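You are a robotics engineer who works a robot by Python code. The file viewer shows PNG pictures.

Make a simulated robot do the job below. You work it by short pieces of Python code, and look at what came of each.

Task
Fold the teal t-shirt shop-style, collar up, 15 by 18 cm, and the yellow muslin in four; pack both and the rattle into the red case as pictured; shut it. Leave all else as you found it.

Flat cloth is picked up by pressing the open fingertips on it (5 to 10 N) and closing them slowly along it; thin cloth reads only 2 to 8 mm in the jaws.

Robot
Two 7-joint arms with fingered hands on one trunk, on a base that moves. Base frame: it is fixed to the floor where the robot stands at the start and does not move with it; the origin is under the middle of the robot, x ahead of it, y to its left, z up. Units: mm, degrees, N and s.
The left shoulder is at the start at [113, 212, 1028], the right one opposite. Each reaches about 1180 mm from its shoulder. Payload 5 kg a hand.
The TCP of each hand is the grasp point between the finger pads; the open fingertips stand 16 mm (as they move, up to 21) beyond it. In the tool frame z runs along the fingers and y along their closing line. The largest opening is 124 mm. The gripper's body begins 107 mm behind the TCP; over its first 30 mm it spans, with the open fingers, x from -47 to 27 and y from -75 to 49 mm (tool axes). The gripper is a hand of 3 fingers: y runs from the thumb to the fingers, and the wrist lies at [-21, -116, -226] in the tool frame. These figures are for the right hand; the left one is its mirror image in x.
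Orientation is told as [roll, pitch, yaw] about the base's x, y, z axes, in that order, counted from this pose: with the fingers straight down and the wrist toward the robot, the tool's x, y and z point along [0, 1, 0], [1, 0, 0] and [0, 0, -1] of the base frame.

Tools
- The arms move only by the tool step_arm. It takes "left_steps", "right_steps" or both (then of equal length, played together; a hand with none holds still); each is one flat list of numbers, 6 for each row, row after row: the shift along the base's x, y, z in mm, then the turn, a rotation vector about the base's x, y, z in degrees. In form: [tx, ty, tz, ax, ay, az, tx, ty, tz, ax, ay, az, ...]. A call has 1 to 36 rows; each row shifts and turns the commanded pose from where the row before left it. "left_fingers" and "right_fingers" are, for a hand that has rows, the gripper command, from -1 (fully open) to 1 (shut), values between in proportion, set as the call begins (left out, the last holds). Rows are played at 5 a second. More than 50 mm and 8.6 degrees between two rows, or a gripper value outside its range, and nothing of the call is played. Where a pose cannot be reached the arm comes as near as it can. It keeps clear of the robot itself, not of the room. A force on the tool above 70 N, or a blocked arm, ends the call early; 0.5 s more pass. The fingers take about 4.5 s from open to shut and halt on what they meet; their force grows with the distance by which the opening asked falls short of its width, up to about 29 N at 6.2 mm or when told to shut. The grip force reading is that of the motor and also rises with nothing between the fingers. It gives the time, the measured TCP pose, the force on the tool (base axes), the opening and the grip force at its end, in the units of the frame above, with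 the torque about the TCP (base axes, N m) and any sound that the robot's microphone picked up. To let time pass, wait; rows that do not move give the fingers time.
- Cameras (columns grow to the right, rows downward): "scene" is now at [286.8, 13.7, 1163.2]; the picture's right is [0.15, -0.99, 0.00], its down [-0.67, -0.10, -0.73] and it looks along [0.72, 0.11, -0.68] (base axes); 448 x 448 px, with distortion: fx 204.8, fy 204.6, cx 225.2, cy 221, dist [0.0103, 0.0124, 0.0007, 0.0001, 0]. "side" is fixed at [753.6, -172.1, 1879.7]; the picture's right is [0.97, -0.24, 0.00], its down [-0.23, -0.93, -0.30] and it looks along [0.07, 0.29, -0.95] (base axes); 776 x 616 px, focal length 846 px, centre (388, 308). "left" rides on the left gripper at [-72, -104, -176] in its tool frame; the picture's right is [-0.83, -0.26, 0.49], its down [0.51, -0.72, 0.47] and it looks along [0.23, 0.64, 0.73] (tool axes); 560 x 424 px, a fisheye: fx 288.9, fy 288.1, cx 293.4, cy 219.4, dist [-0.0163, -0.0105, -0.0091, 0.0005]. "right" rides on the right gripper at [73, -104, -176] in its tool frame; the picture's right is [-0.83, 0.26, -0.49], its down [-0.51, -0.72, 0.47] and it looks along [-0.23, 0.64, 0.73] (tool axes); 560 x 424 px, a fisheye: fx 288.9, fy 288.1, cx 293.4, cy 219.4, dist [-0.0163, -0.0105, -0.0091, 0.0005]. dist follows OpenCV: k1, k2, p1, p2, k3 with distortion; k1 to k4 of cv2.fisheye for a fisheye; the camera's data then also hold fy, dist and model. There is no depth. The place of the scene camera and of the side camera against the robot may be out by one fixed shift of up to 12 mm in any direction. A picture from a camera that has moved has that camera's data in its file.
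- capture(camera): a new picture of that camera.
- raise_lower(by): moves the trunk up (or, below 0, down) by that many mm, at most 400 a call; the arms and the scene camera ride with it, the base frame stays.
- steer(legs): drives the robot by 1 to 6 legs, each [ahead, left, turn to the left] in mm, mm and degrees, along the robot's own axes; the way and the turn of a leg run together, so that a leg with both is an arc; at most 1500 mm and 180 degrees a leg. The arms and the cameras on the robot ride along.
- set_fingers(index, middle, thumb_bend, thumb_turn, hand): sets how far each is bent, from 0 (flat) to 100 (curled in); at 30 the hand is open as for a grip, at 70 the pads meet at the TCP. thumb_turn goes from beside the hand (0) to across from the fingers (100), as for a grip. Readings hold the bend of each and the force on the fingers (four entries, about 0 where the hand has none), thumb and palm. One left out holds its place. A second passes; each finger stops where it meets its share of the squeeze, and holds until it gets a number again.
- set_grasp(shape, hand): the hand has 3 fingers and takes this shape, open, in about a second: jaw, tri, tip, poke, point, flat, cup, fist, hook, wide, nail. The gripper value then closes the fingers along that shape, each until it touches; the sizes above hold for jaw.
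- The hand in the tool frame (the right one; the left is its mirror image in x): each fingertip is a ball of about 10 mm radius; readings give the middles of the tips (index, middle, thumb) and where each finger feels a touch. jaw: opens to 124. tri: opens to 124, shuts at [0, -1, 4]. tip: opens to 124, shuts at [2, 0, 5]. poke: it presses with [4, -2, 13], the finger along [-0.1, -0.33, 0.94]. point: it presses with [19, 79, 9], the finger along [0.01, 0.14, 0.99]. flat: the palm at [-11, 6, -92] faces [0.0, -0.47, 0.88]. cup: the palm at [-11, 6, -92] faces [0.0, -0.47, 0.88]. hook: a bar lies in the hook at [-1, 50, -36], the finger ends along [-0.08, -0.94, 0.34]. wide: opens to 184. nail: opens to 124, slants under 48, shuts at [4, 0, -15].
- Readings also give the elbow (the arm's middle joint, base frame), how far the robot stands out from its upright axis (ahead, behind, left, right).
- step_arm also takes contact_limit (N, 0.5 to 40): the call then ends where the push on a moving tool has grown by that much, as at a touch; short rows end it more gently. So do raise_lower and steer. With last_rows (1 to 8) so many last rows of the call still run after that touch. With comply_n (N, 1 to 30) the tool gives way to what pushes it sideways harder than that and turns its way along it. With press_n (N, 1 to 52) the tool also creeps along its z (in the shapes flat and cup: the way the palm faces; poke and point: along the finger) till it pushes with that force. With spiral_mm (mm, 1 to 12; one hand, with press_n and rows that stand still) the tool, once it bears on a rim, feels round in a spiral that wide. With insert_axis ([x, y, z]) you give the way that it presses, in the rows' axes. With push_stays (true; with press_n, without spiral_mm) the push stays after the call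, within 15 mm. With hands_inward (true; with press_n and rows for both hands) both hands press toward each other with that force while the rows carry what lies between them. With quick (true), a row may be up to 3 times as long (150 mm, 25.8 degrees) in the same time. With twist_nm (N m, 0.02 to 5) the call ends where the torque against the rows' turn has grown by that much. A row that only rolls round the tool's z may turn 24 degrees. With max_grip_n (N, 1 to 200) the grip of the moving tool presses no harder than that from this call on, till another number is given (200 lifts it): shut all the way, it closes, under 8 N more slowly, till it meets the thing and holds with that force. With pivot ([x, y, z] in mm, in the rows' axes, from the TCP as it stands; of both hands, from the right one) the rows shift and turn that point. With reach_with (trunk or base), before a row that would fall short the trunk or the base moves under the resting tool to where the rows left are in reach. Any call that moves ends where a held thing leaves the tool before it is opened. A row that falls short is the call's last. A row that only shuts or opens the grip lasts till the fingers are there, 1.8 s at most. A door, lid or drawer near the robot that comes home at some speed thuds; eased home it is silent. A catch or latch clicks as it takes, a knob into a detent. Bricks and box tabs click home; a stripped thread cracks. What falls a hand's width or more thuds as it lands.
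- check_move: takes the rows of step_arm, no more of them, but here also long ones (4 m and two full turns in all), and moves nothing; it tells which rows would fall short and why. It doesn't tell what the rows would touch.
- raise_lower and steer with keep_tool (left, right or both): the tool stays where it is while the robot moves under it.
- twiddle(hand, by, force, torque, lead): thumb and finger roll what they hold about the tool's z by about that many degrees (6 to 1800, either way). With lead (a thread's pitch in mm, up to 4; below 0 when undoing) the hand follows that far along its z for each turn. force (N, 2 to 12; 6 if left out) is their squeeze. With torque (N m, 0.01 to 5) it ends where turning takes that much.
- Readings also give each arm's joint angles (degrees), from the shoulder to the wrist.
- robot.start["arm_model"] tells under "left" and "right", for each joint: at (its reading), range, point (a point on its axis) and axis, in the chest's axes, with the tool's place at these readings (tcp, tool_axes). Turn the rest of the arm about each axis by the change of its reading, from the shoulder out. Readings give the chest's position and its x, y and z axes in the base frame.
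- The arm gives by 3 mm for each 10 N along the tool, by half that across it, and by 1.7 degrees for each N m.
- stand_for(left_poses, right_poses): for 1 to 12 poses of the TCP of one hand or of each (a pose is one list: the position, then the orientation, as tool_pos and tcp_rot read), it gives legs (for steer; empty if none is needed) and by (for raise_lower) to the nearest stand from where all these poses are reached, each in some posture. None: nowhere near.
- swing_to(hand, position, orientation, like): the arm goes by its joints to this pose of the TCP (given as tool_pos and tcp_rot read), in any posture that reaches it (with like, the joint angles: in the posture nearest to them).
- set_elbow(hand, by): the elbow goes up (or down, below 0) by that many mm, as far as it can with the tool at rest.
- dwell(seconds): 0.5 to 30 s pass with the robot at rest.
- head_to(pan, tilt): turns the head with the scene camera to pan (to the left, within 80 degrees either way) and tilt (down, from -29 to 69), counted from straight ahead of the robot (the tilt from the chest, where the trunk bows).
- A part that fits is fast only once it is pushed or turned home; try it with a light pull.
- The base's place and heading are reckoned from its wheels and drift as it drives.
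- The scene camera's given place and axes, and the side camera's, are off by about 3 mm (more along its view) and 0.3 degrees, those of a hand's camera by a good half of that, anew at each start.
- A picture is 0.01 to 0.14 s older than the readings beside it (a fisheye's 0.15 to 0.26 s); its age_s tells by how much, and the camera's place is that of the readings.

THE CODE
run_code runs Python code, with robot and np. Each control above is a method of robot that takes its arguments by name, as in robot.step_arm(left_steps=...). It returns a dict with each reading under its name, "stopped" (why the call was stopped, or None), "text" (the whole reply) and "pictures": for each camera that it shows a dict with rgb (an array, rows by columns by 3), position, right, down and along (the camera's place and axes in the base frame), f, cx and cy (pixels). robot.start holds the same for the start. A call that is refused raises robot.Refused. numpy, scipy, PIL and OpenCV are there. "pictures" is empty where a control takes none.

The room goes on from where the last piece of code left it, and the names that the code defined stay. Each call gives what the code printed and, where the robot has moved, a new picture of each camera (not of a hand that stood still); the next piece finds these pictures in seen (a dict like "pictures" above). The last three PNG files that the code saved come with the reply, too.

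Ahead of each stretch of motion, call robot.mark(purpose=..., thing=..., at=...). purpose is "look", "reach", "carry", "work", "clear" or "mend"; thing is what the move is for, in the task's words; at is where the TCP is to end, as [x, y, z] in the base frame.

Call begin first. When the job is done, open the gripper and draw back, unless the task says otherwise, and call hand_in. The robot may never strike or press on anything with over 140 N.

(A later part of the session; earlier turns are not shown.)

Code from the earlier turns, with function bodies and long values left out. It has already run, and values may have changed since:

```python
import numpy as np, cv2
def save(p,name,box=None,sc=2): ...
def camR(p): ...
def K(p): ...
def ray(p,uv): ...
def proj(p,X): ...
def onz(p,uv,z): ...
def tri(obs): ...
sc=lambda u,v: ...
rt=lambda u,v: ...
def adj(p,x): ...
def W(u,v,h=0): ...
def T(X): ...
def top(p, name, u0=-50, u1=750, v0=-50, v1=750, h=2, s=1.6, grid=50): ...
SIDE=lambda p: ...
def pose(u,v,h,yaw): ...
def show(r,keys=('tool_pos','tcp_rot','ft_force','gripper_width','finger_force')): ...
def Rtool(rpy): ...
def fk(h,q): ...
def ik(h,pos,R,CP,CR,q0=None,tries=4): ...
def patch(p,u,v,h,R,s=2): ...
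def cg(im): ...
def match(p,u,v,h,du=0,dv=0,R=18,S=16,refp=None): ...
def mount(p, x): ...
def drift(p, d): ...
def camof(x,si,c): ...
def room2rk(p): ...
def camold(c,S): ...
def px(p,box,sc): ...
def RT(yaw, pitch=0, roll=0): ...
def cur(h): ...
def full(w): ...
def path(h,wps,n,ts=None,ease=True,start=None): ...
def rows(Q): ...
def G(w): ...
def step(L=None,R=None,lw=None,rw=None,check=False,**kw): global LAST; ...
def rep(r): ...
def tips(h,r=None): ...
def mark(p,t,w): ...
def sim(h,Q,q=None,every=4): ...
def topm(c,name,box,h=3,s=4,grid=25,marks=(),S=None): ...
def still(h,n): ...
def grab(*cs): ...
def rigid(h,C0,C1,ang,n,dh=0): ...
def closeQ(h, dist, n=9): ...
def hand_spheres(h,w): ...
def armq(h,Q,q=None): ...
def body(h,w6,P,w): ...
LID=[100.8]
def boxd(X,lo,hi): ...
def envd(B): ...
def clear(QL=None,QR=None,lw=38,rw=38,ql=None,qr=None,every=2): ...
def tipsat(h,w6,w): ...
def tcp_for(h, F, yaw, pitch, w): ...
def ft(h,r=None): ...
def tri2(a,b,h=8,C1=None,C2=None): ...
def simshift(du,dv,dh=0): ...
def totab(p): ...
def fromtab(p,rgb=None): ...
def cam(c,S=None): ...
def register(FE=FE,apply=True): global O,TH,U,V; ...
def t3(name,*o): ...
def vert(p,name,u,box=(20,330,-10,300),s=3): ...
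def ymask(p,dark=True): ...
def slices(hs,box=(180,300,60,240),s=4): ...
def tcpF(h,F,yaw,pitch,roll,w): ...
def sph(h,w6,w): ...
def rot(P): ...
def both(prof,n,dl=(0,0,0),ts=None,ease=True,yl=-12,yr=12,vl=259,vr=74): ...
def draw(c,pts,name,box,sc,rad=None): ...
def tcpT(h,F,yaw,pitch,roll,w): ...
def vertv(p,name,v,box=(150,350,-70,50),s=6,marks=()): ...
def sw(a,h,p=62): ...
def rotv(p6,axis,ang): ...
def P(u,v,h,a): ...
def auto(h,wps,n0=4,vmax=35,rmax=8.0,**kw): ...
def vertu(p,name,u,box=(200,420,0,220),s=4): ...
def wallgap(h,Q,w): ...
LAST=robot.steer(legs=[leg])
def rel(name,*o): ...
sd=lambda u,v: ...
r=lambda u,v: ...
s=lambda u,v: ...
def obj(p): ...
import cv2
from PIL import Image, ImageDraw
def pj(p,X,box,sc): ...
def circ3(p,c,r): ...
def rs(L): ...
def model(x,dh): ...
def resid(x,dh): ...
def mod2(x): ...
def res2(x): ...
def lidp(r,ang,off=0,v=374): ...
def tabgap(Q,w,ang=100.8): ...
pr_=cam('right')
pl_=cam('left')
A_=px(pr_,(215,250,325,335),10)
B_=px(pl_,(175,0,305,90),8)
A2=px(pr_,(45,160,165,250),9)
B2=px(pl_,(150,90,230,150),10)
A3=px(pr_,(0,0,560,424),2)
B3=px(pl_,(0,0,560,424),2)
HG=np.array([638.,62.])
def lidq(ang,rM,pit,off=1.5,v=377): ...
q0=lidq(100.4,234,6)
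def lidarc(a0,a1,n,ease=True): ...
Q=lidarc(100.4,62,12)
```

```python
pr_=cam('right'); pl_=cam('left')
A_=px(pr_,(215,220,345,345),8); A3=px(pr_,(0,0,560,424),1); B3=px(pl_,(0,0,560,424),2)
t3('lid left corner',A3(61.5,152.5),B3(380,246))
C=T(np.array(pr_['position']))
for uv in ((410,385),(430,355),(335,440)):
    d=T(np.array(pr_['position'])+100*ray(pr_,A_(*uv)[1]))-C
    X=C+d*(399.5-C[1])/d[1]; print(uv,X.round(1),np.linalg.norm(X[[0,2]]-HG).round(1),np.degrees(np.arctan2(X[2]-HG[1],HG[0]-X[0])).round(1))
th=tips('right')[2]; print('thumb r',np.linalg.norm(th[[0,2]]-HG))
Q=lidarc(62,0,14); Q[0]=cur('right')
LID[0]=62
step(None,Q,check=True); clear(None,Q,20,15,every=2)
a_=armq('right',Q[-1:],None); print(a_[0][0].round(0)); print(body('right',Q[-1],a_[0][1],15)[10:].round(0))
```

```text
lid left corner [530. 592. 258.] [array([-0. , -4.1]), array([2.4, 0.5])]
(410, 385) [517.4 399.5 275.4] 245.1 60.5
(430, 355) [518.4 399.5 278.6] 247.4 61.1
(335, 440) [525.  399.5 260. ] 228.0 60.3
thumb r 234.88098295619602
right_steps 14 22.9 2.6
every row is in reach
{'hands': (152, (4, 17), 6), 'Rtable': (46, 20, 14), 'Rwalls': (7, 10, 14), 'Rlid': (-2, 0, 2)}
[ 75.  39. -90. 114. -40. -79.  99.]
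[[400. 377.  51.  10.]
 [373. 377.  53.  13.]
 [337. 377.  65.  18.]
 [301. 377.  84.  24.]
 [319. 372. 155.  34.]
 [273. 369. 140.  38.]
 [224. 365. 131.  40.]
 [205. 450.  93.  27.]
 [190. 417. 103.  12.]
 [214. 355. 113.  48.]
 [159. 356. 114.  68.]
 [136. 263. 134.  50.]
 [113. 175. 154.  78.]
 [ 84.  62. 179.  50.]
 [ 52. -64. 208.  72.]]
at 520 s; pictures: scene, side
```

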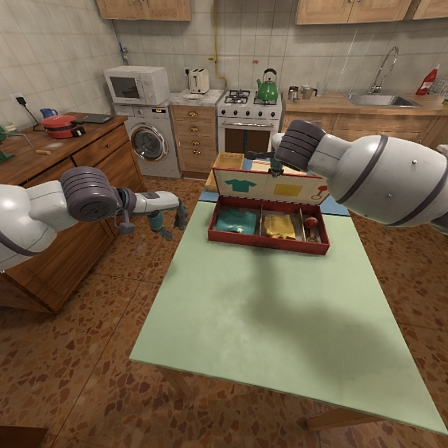

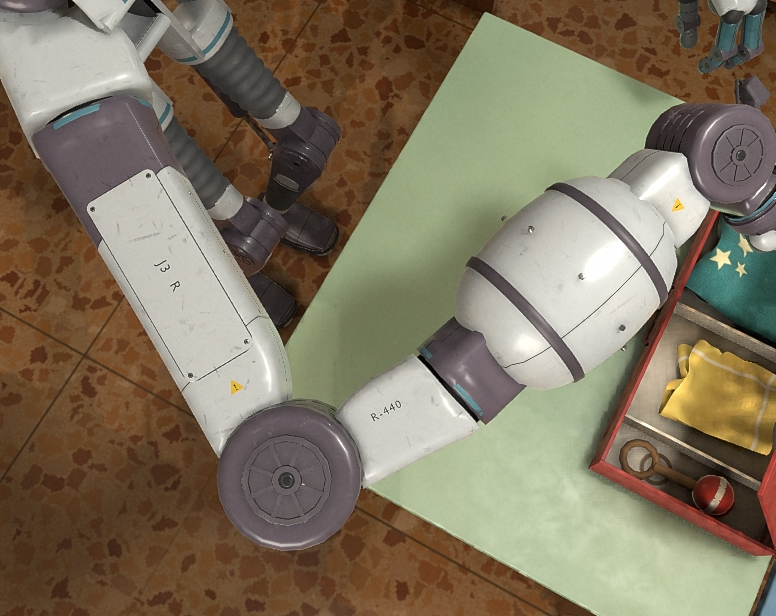

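```python
def lidarc(a0,a1,n,ease=True):
    t=np.arange(n+1)/n
    if ease: t=0.5*t+0.5*(1-np.cos(np.pi*t))/2
    Q=[]
    for ang in a0+(a1-a0)*t:
        f=(100.4-ang)/100.4; Q.append(lidq(ang,np.interp(f,[0,.12,.38,1],[234,232.5,231.3,224.5]),6+46*f))
    return np.array(Q)
Q=lidarc(62,7,15); Q[0]=cur('right')
step(None,Q)
print('\n'.join(l for l in LAST['text'].split('\n') if l.startswith('right') or 'sound' in l or 'heard' in l))
grab('right','left')
print(tips('right'))
save(cam('right'),'a.png',(195,200,365,370),6)
save(cam('left'),'b.png',(290,40,480,270),4.5)
vertv(cam('left'),'c.png',400,box=(360,460,10,130))
```

```text
t 523.6 stopped None {}
  left [300.1 659.5 170.2 -30.3   9.7  -0.1] F [-0.1, -0.1, -0.7] w 19.6 gf 0.1 ff [0.0, 0.0, 0.0, 0.0, 0.0, 0.0]
  right [412.7 376.9  93.    0.3  48.8  -0.3] F [-0.5, 0.6, -0.4] w 15.5 gf 0.0 ff [0.0, 0.0, 0.0, 0.0, 0.8, 0.0]
right_tool_pos: [1166.4, 50.9, 885.2]
right_tcp_rot: [-0.3, -48.8, -43.4]
right_ft_force: [-0.5, 0.6, -0.4]
right_moment: [-0.05, -0.08, -0.03]
right_gripper_width: 15.5
right_finger_force: 0.0
right_shape: jaw
right_bend: [65.0, 65.0, 65.0, 100.0]
right_finger forces: [0.0, 0.0, 0.0, 0.0, 0.8, 0.0]
right_fingertips: [[7.9, 16.9, 4.9], [-16.5, 17.8, 5.0], [-0.2, -18.9, 3.7]]
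right_touch: [-, -, [0.5, -14.8, -13.0]]
right_joint angles: [77.9, 39.8, -88.0, 117.1, -33.1, -79.4, 95.5]
right_elbow: [604.1, -28.1, 1016.1]
right joints allow a turn about the tool's z of: [160.0, -120.0]
[[427.5 384.8 102.4]
 [428.2 360.4 103.1]
 [403.  376.6  76.3]]
at 524 s; pictures: scene, right, side, a.png, b.png, c.png
```

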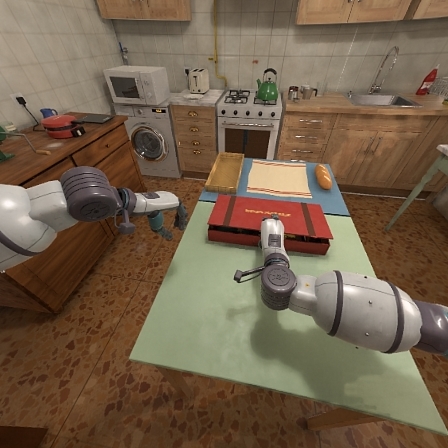

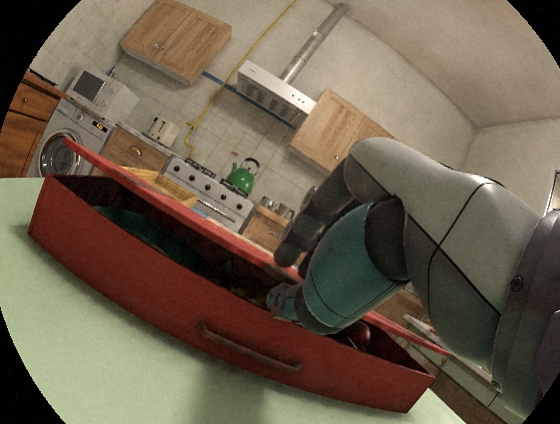

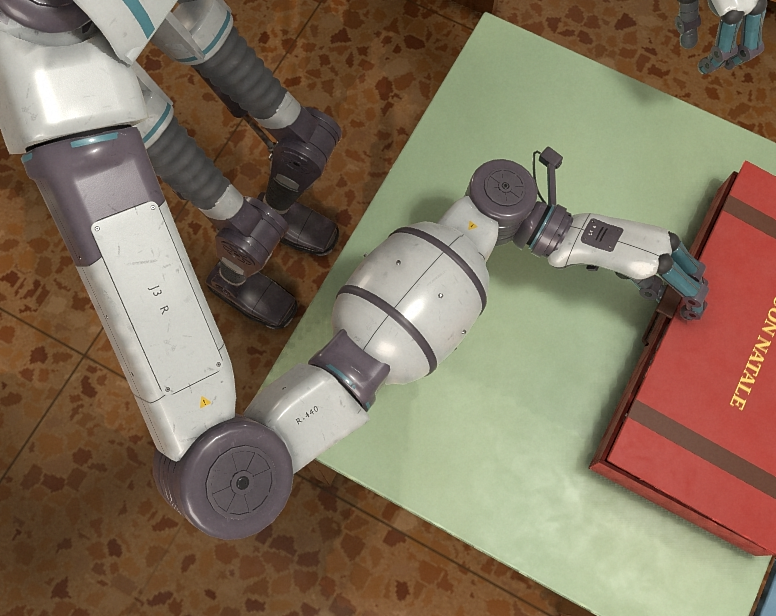

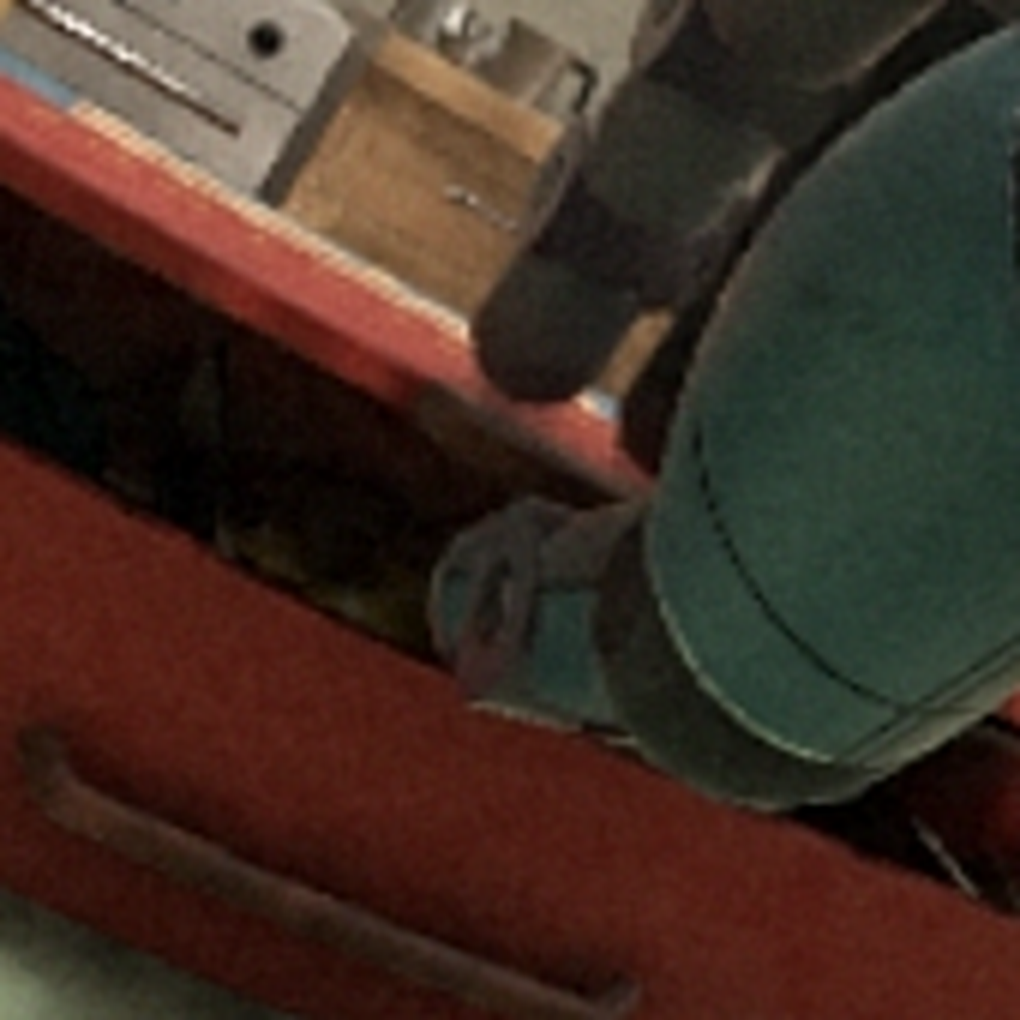

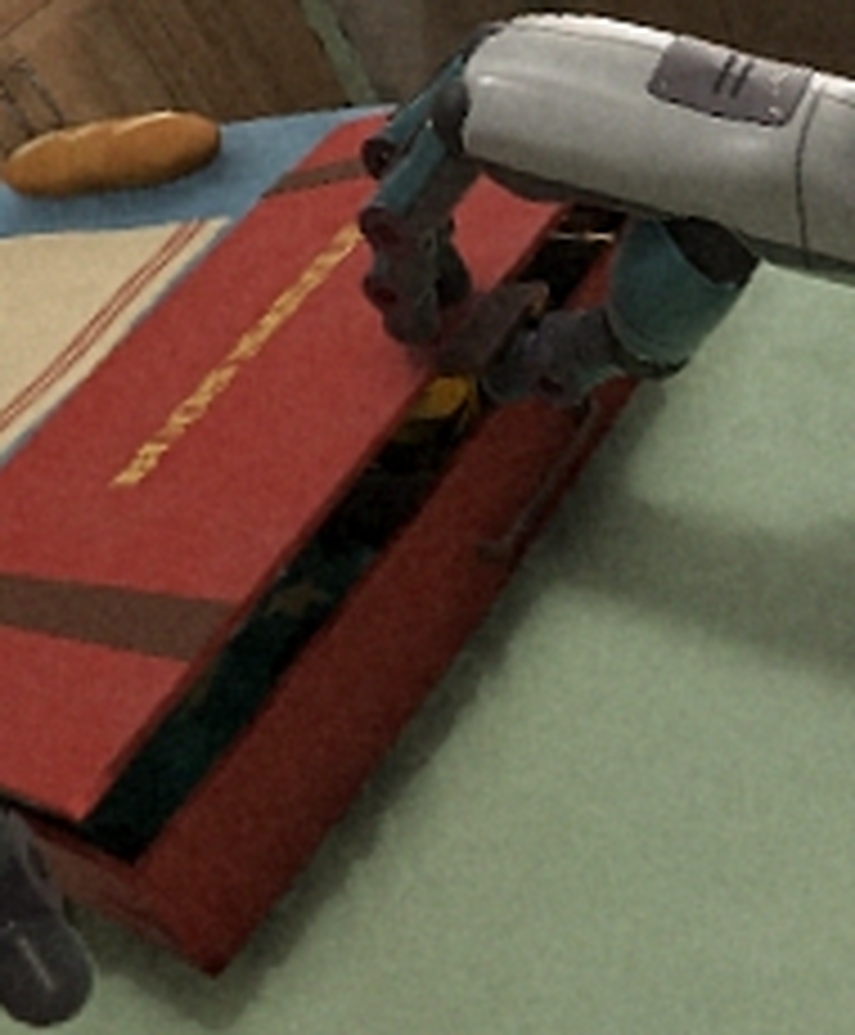

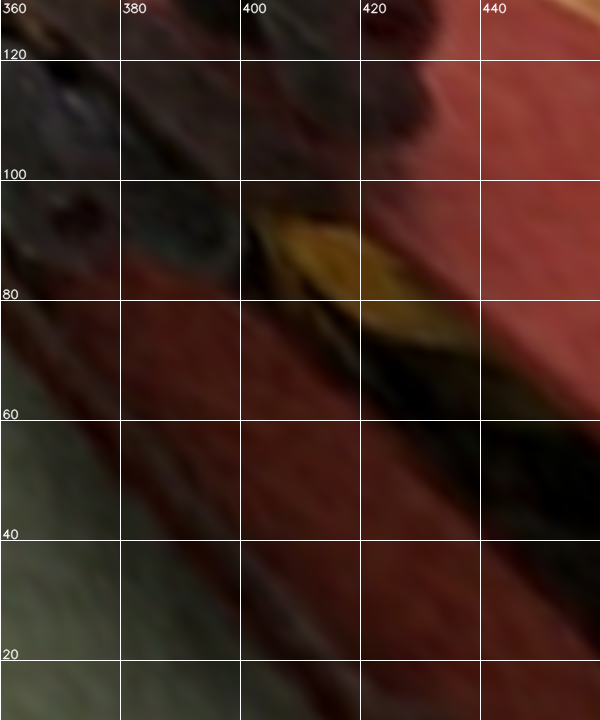

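```python
pr_=cam('right'); pl_=cam('left')
A_=px(pr_,(195,200,365,370),6); B_=px(pl_,(290,40,480,270),4.5); A3=px(pr_,(0,0,560,424),1)
t3('handle left root',A_(40,745),B_(482,546))
t3('handle left bend',A_(65,815),B_(510,548))
t3('case corner top',A3(47,175),B_(135,866))
t3('case corner foot',A3(28,235),B_(217,976))
t3('lid corner',A3(64,140),B_(80,820))
C=T(np.array(pr_['position']))
for uv in ((250,570),(300,885),(300,930)):
    d=T(np.array(pr_['position'])+100*ray(pr_,A_(*uv)[1]))-C
    print(uv,[(C+d*(u_-C[0])/d[0]).round(1) for u_ in (405,417)])
```

```text
handle left root [418. 416.  25.] [array([ 2.2, -1.1]), array([0.2, 1.2])]
handle left bend [411. 409.  20.] [array([ 1.8, -0.9]), array([0.2, 0.9])]
case corner top [418. 591.  60.] [array([ 3.6, -2. ]), array([1.2, 2.6])]
case corner foot [419. 593.  -0.] [array([ 1.7, -1.1]), array([0.7, 1.2])]
lid corner [420. 593.  90.] [array([ 0.9, -0.4]), array([0.2, 0.7])]
(250, 570) [array([405. , 407.1,  63.9]), array([417. , 404.6,  59.8])]
(300, 885) [array([405. , 380.2,  27.2]), array([417. , 376.1,  20.9])]
(300, 930) [array([405. , 376.7,  20.8]), array([417. , 372.4,  14.1])]
at 524 s; pictures: none, as the robot has not moved
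```

```python
c=cur('right')
dz=np.cumsum([0,4,5,5,4,3.5,3,2.5,2,2,1.5,1.5,1.5,1.5])
Q=np.array([c+[-2.0*min(z/22,1),0,-z,0,0,0] for z in dz]); print(Q[-1])
step(None,Q,contact_limit=4)
print('\n'.join(l for l in LAST['text'].split('\n') if not l.startswith('left')))
grab('right','left')
print(tips('right'))
save(cam('right'),'a.png',(0,130,470,424),2.5)
save(cam('left'),'b.png',(290,40,480,270),4.5)
```

```text
[410.7 376.9  56.    0.3  48.8  -0.3]
t 526.2 stopped stopped in row 11 (right hand): the force on the tool changed by as much as was asked; the commanded pose now lies on the row's line, as far along as the tool got {}
  left [299.6 659.5 170.3 -30.3   9.8   0. ] F [0.0, 0.0, -0.7] w 19.6 gf 0.1 ff [0.1, 0.0, 0.0, 0.0, 0.0, 0.1]
  right [409.4 377.   66.1   0.1  49.1  -0.2] F [-2.0, 1.0, 1.4] w 12.8 gf 0.0 ff [0.3, 4.6, 0.0, 0.0, 3.9, 0.0]
time: 526.2
right_tool_pos: [1164.1, 53.3, 858.3]
right_tcp_rot: [-0.2, -49.1, -43.6]
right_ft_force: [-2.0, 1.0, 1.4]
right_moment: [-0.2, -0.11, -0.02]
right_gripper_width: 12.8
right_finger_force: 0.0
right_shape: jaw
right_bend: [65.0, 64.0, 66.0, 100.0]
right_finger forces: [0.3, 4.6, 0.0, 0.0, 3.9, 0.0]
right_fingertips: [[7.9, 16.9, 4.9], [-16.2, 18.4, 5.8], [-0.6, -20.2, 3.9]]
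right_touch: [-, [-21.8, 15.5, 15.8], [0.2, -16.3, -10.2]]
right_joint angles: [76.1, 39.2, -88.9, 114.9, -35.9, -78.8, 97.6]
right_elbow: [603.0, -20.9, 1004.0]
right joints allow a turn about the tool's z of: [170.0, -120.0]
trunk travel left (down, up): [-449.0, 115.0]
robot x, y, heading: [656.9, 590.2, -42.6]
stands out: [770.0, 260.0, 740.0, 560.0]
chest position: [696.0, 554.2, 1264.0]
chest axes: [[0.6615, -0.6107, -0.4352], [0.6783, 0.7347, 0.0001], [0.3197, -0.2953, 0.9003]]
head pan, tilt: [8.6, 43.0]
stopped in row 11 (right hand): the force on the tool changed by as much as was asked; the commanded pose now lies on the row's line, as far along as the tool got
[[424.1 384.9  75.6]
 [425.8 360.8  76.2]
 [399.1 376.4  48.3]]
at 526 s; pictures: scene, right, side, a.png, b.png
```

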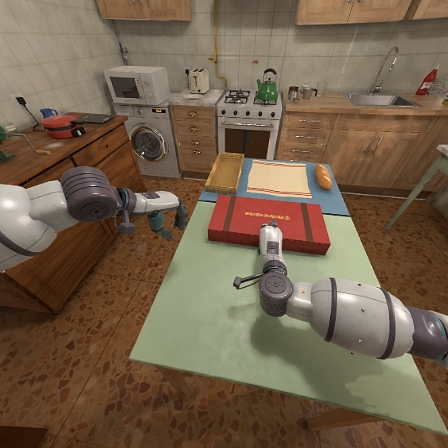

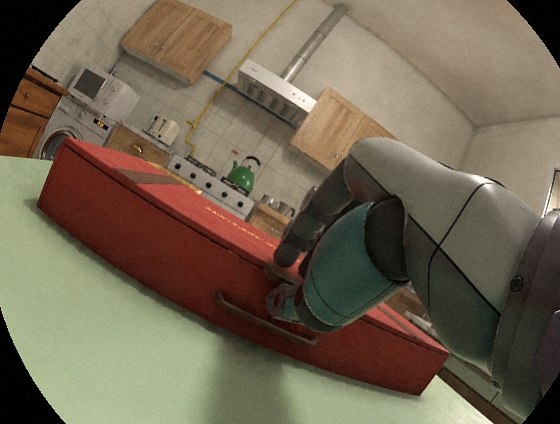

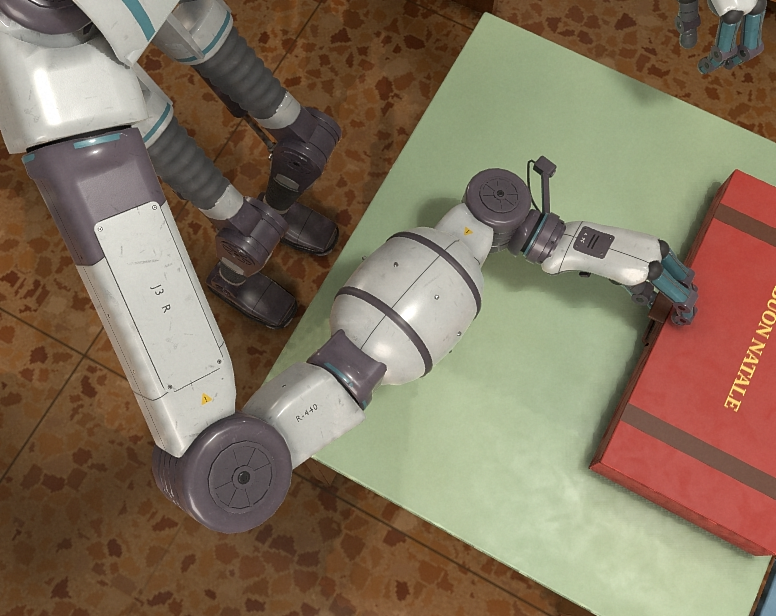

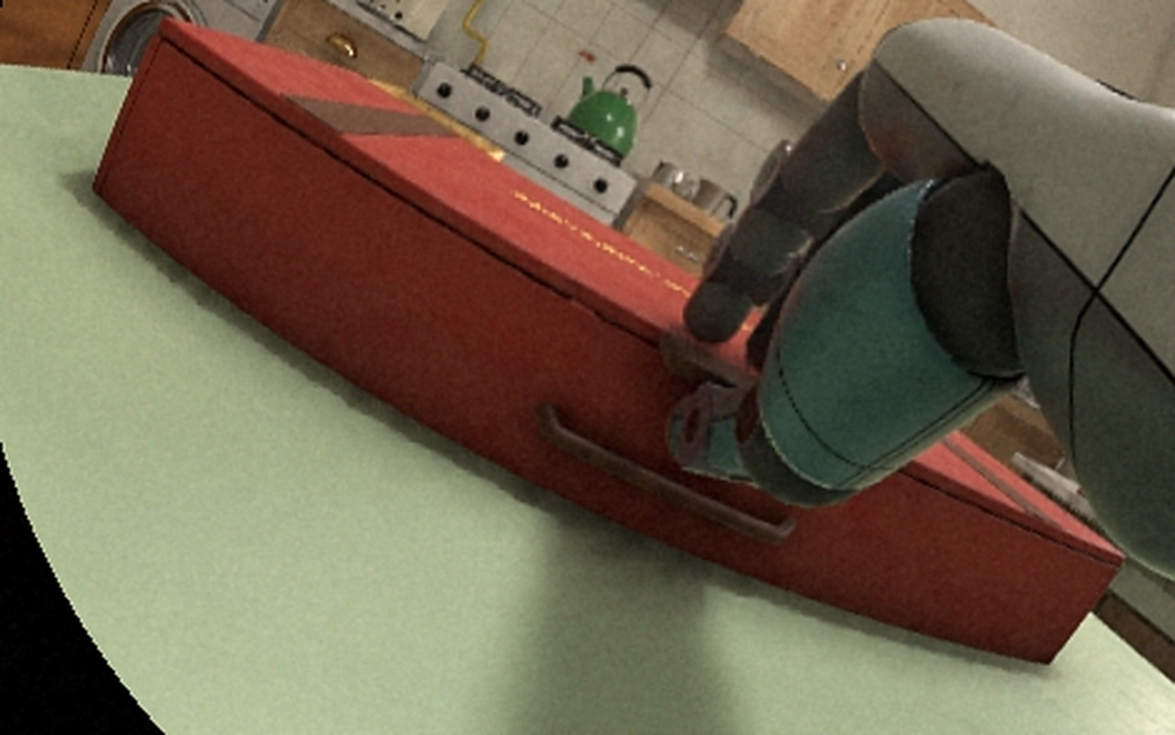

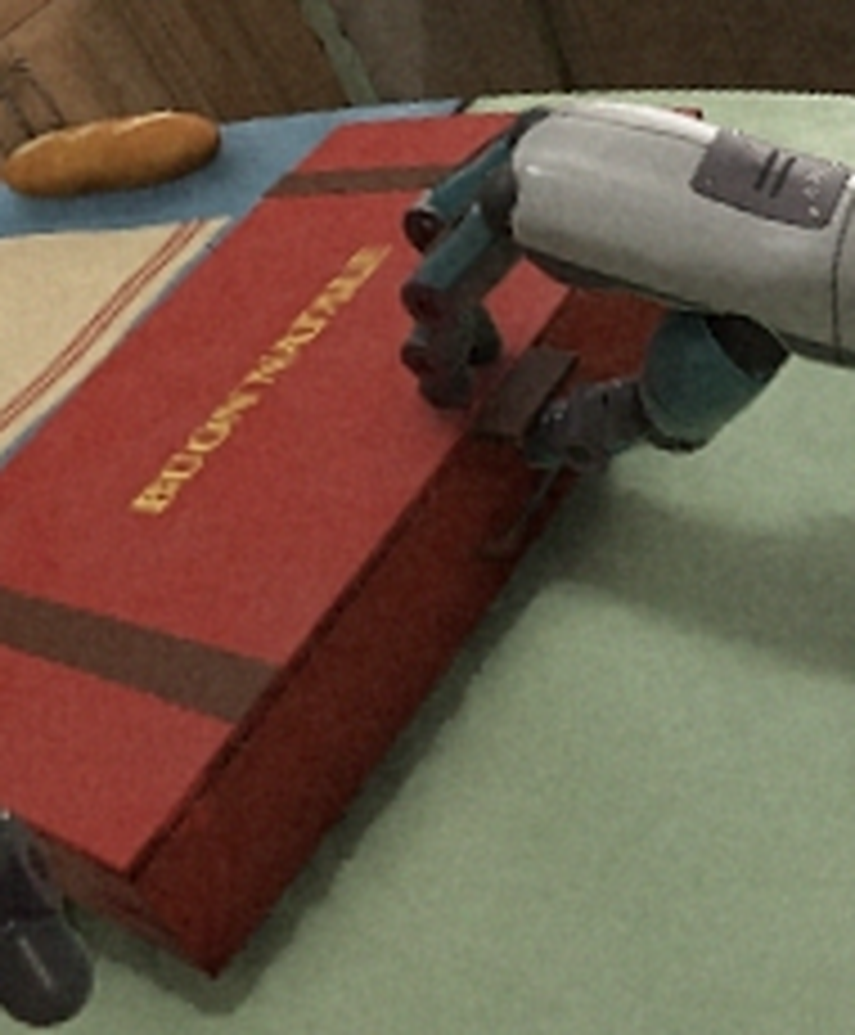

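```python
c=cur('right')
mark('clear','lid of the red case',(290,350,150))
Q=np.vstack([[c]*4,path('right',[c+[-22,0,0.5,0,0,0],c+[-52,0,4,0,0,0]],5)[1:]])
for q in Q[[0,4,5,6,8]]: print(tipsat('right',q,32).round(0).tolist())
step(None,Q,rw=32)
print('\n'.join(l for l in LAST['text'].split('\n') if not l.startswith('left')))
grab('right','left')
save(cam('right'),'a.png',(0,130,470,424),2.5)
save(cam('left'),'b.png',(290,40,480,270),4.5)
```

```text
[[429.0, 386.0, 83.0], [429.0, 361.0, 83.0], [395.0, 377.0, 44.0]]
[[422.0, 386.0, 83.0], [422.0, 361.0, 83.0], [387.0, 377.0, 45.0]]
[[410.0, 386.0, 84.0], [410.0, 361.0, 84.0], [375.0, 377.0, 45.0]]
[[397.0, 386.0, 84.0], [397.0, 361.0, 84.0], [362.0, 377.0, 46.0]]
[[377.0, 386.0, 87.0], [377.0, 361.0, 87.0], [343.0, 377.0, 48.0]]
t 528.7 stopped None {}
  left [300.  659.5 169.8 -30.3   9.7  -0.1] F [-0.1, 0.1, -0.5] w 19.6 gf 0.0 ff [0.0, 0.0, 0.0, 0.0, 0.0, 0.1]
  right [358.9 377.   69.2   0.   48.8   0.1] F [-0.1, 0.0, 0.1] w 31.6 gf 0.1 ff [0.0, 0.0, 0.0, 0.0, 0.0, 0.0]
time: 528.7
right_tool_pos: [1127.6, 88.2, 861.4]
right_tcp_rot: [0.1, -48.8, -43.7]
right_ft_force: [-0.1, 0.0, 0.1]
right_moment: [-0.04, -0.08, 0.0]
right_gripper_width: 31.6
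right_finger_force: 0.1
right_shape: jaw
right_bend: [59.0, 59.0, 60.0, 100.0]
right_finger forces: [0.0, 0.0, 0.0, 0.0, 0.0, 0.0]
right_fingertips: [[8.5, 25.8, 5.0], [-14.5, 26.2, 5.0], [-0.9, -26.5, 3.6]]
right_joint angles: [73.8, 40.7, -90.1, 121.0, -38.2, -83.4, 96.2]
right_elbow: [584.0, -18.0, 996.9]
right joints allow a turn about the tool's z of: [160.0, -130.0]
trunk travel left (down, up): [-449.0, 115.0]
robot x, y, heading: [657.0, 590.1, -42.6]
stands out: [720.0, 260.0, 740.0, 570.0]
chest position: [696.4, 553.9, 1264.3]
chest axes: [[0.6615, -0.6107, -0.4352], [0.6783, 0.7348, 0.0], [0.3198, -0.2952, 0.9003]]
head pan, tilt: [8.6, 43.0]
at 529 s; pictures: scene, right, side, a.png, b.png
```

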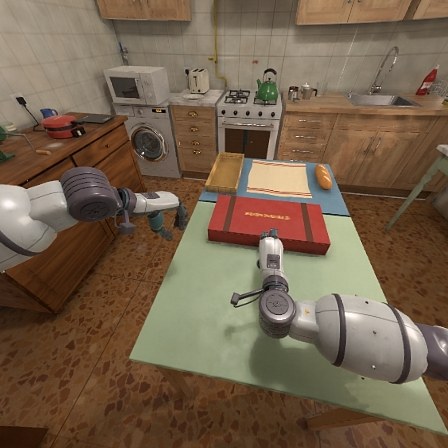

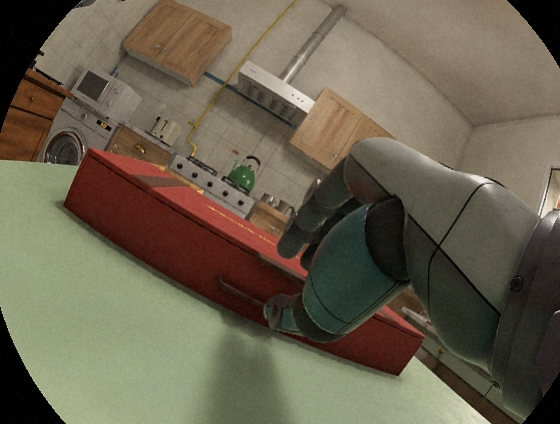

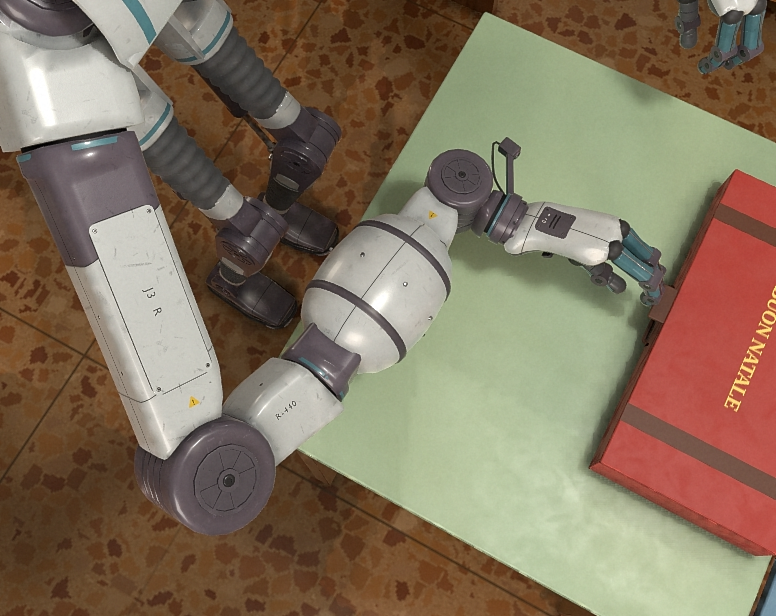

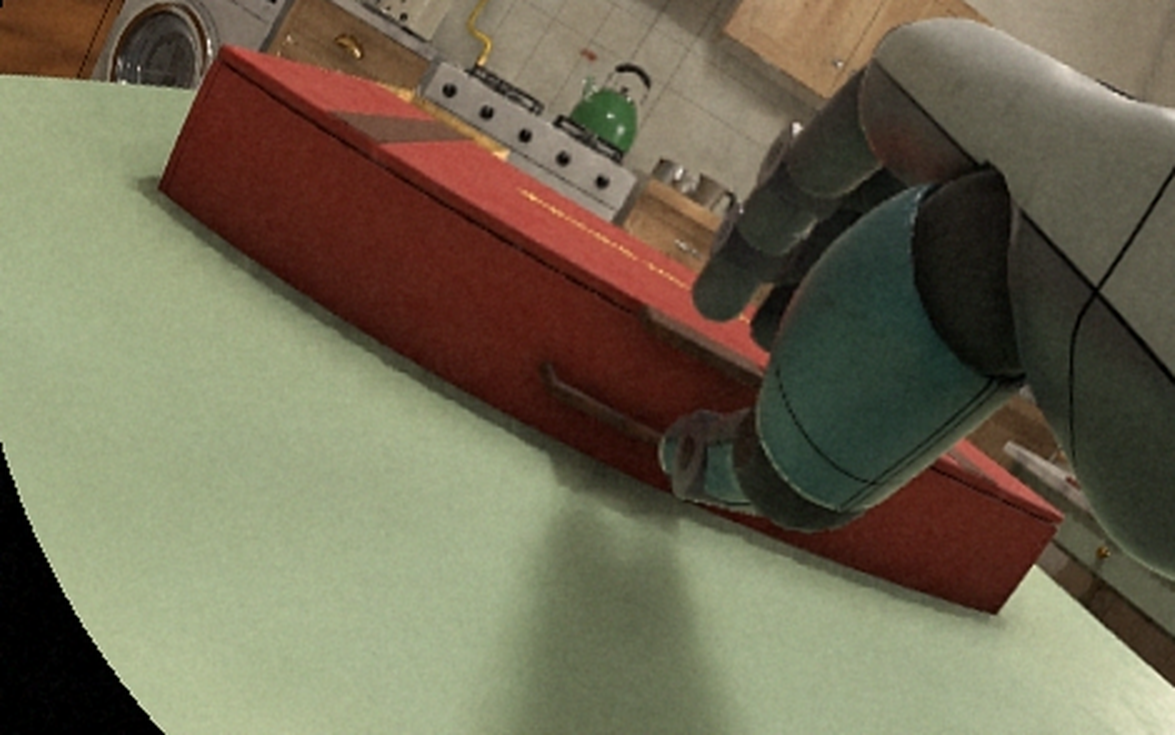

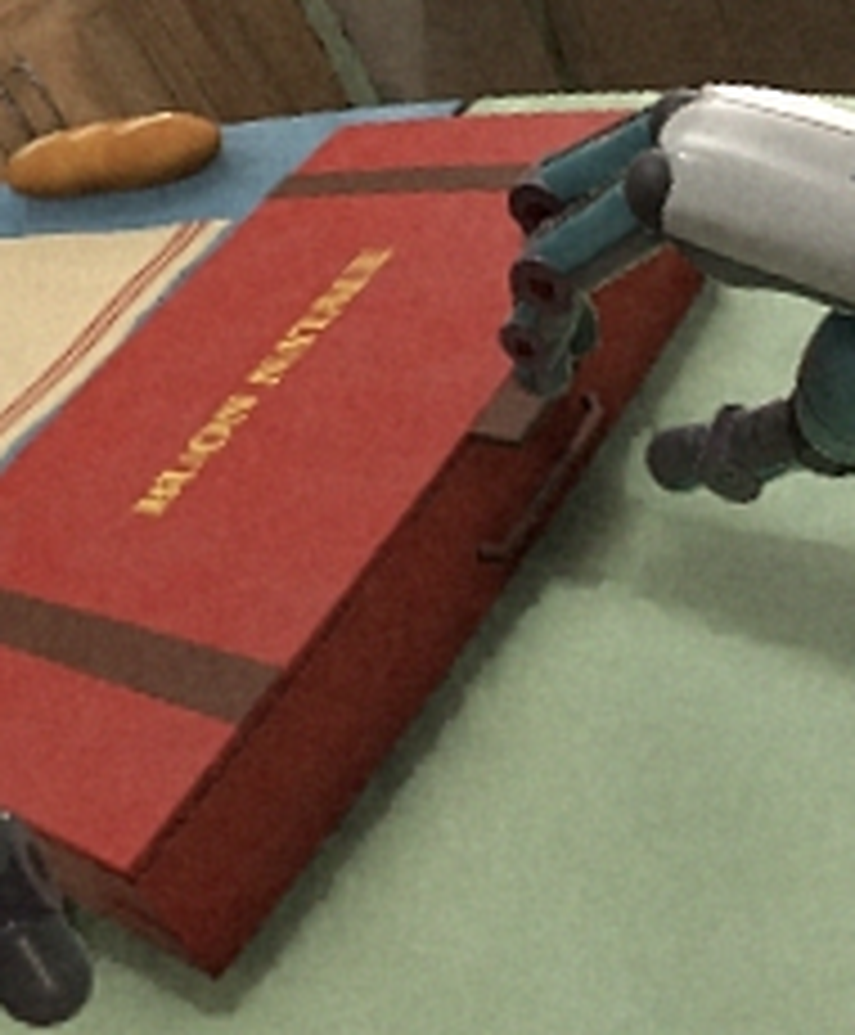

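```python
pr_=cam('right')
im=Image.fromarray(cv2.convertScaleAbs(pr_['rgb'],alpha=1.7))
save(np.array(im),'a.png',(55,140,275,290),5)
def vu(p,name,u,v0,v1,h0,h1,s=6):
    vv,hh=np.meshgrid(np.linspace(v1,v0,int((v1-v0)*s)),np.linspace(h1,h0,int((h1-h0)*s)))
    o=W(0,0,0); X=o+u*(W(1,0,0)-o)+vv.reshape(-1,1)*(W(0,1,0)-o)+hh.reshape(-1,1)*(W(0,0,1)-o)
    uv=proj(p,X).astype(np.float32).reshape(vv.shape+(2,))
    im=cv2.remap(p['rgb'],uv[...,0],uv[...,1],cv2.INTER_CUBIC); Image.fromarray(cv2.convertScaleAbs(im,alpha=1.7)).save(name); return im
im=vu(pr_,'b.png',418,400,600,-5,75)
prof=im[:,int((600-480)*6):int((600-420)*6),0].mean(1)
for h_ in np.arange(68,54,-0.5): print(h_,int(prof[int((75-h_)*6)]),end='; ')
```

```text
68.0 165; 67.5 165; 67.0 164; 66.5 161; 66.0 151; 65.5 133; 65.0 111; 64.5 93; 64.0 84; 63.5 80; 63.0 80; 62.5 80; 62.0 79; 61.5 75; 61.0 68; 60.5 56; 60.0 45; 59.5 44; 59.0 56; 58.5 70; 58.0 79; 57.5 82; 57.0 81; 56.5 81; 56.0 81; 55.5 81; 55.0 82; 54.5 82;
at 529 s; pictures: a.png, b.png
```

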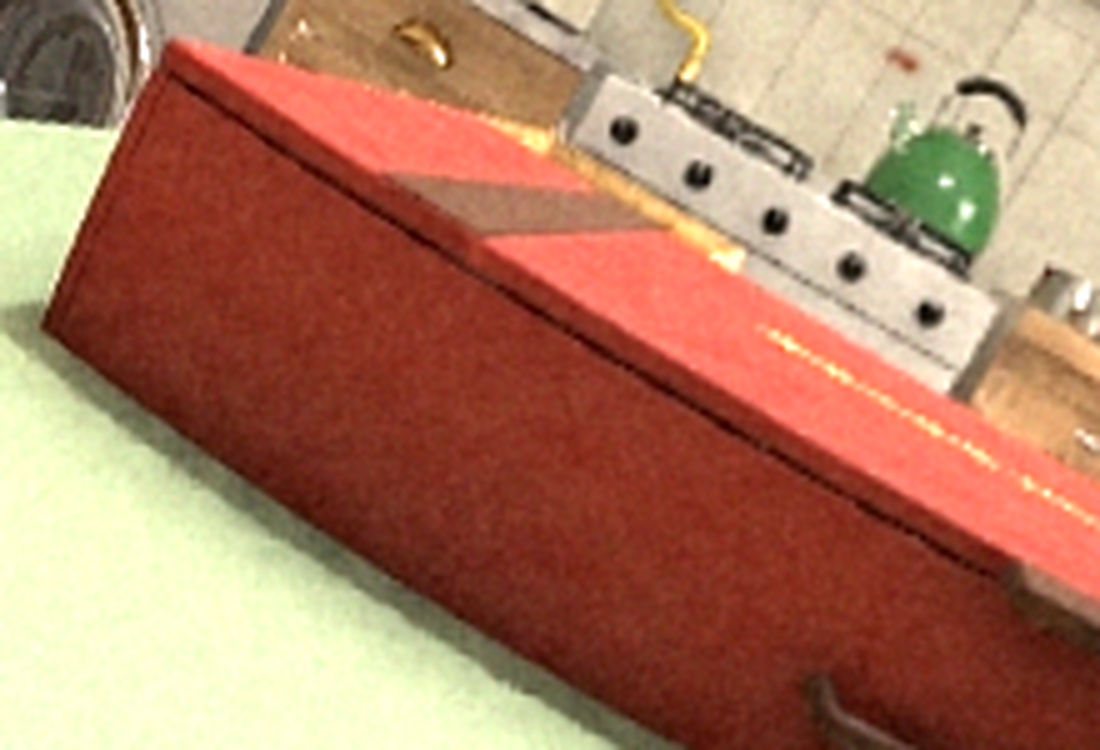

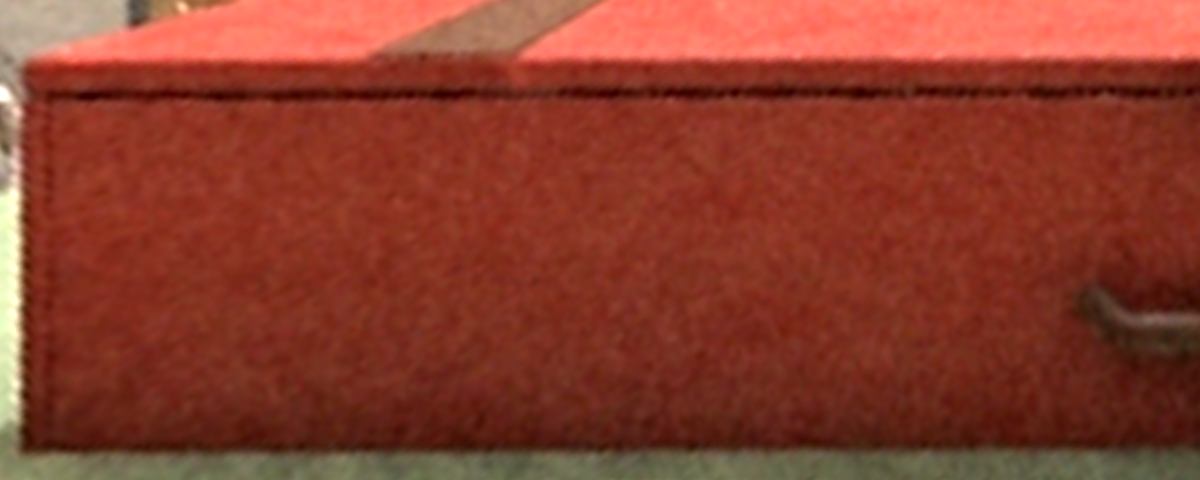

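```python
QR=path('right',[(335,360,115,2,43,0),(300,290,200,10,28,0)],14)
QL=path('left',[(290,700,210,-30,10,0)],14)
LID[0]=0
step(QL,QR,check=True); clear(QL,QR,100,100,every=2)
print(min(sph('right',q,min(100,32+5.5*i))[:,2].min() for i,q in enumerate(QR)))
```

```text
left_steps 14 5.3 0.0
right_steps 14 15.3 2.2
every row is in reach
{'hands': (208, (1, 4), 0), 'Rwalls': (46, 5, 0), 'Rlid': (38, 5, 0)}
47.642374541946424
at 529 s; pictures: scene, side
```

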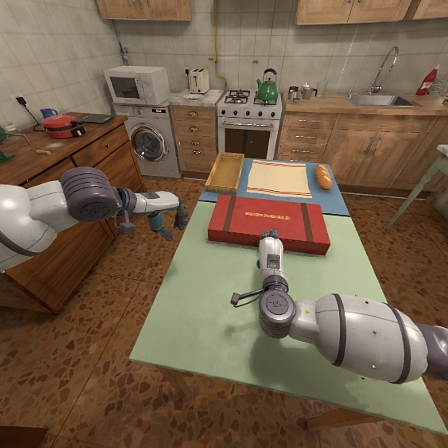

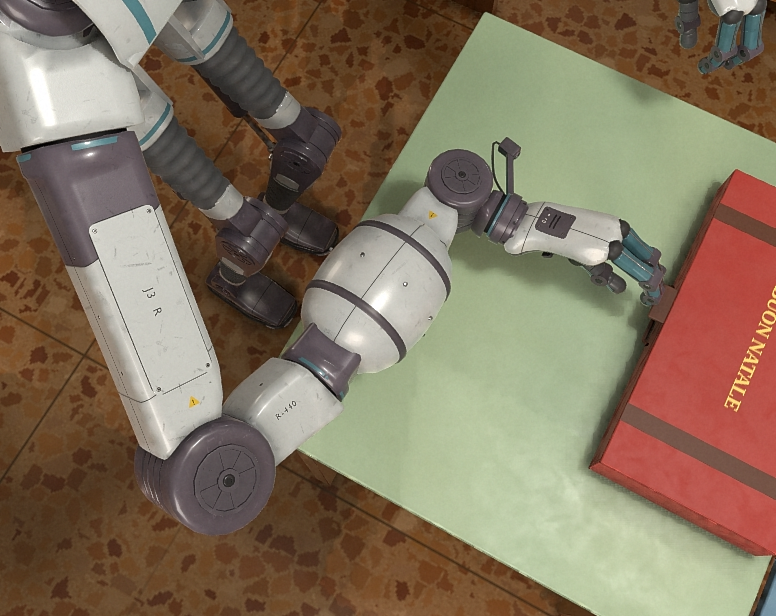

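```python
mark('clear','red case',(300,290,200))
step(QL,QR,lw=95,rw=100)
grab('right','left','side','scene')
save(cam('scene'),'a.png',None,2.2)
save(cam('right'),'b.png',None,2)
```

```text
t 531.9 stopped None {}
  left [290.  699.6 210.6 -29.8   9.9   0. ] F [0.2, 0.0, -0.7] w 98.3 gf 0.1 ff [0.0, 0.0, 0.0, 0.0, 0.0, 0.1]
  right [299.1 290.2 200.6  10.   27.9  -0.1] F [0.1, 0.1, 0.1] w 101.2 gf 0.0 ff [0.0, 0.0, 0.1, 0.0, 0.0, 0.0]
at 532 s; pictures: scene, right, left, side, a.png, b.png
```

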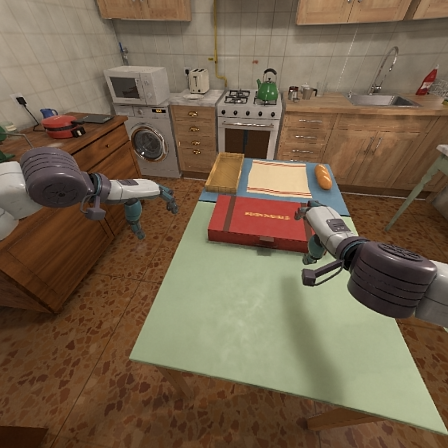

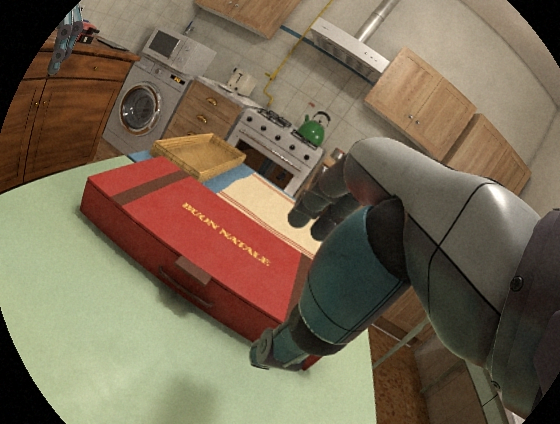

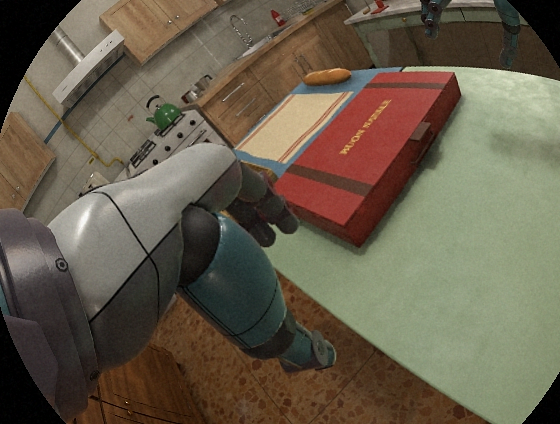

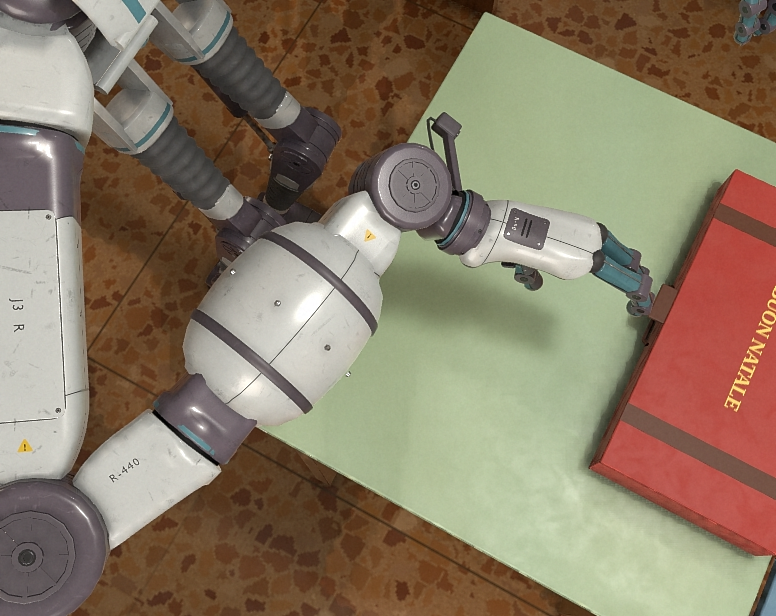

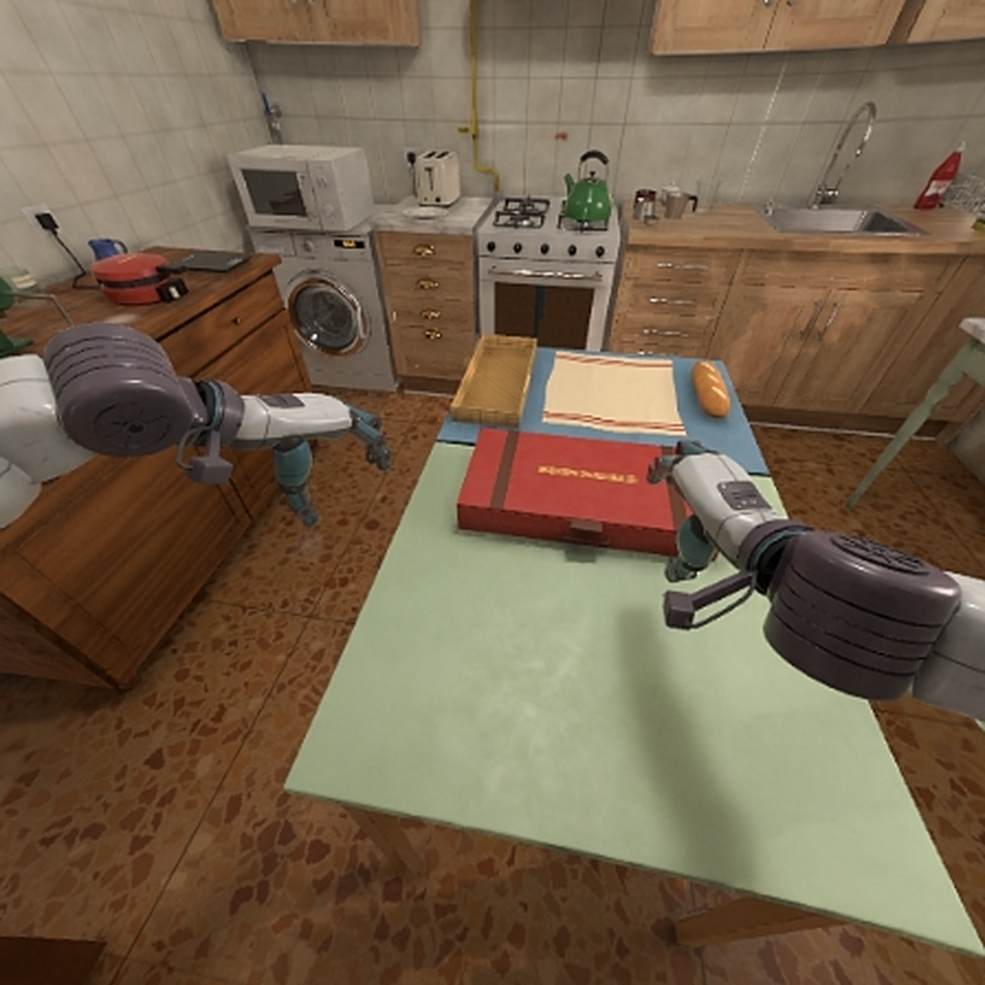

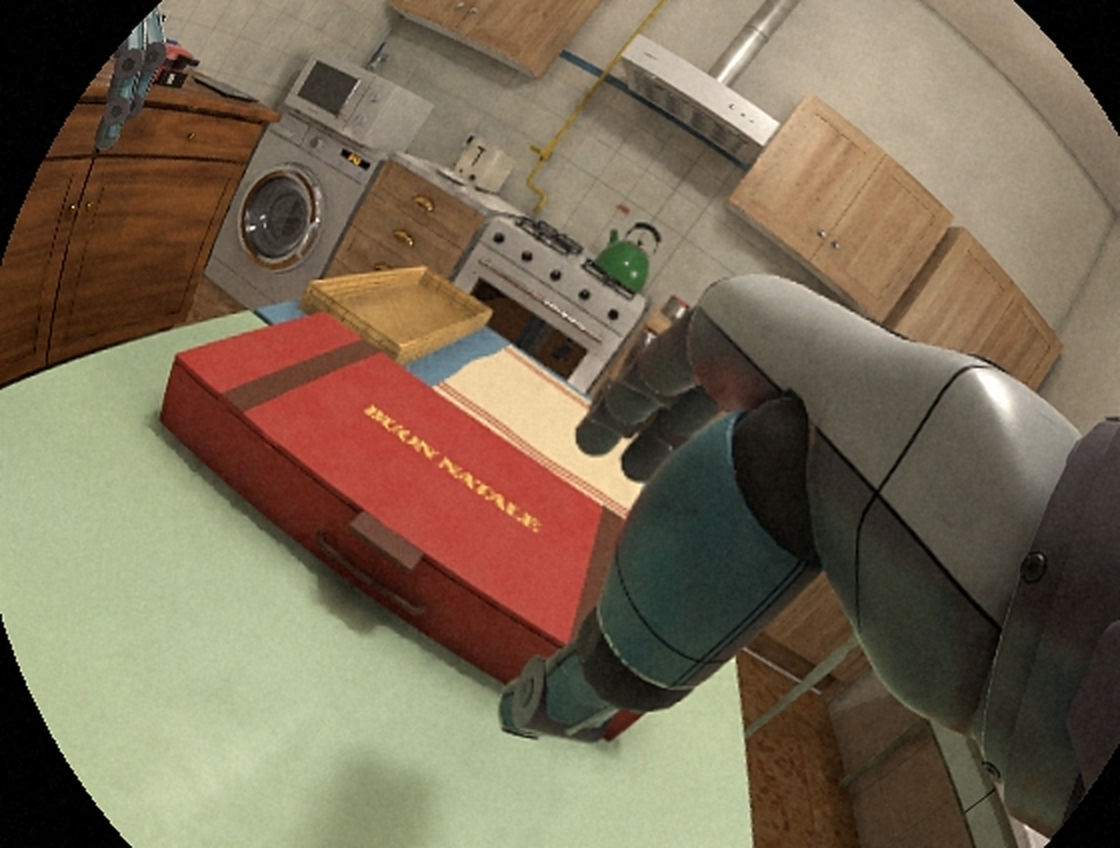

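Request:
hand_in()

```text
Handed in.
```

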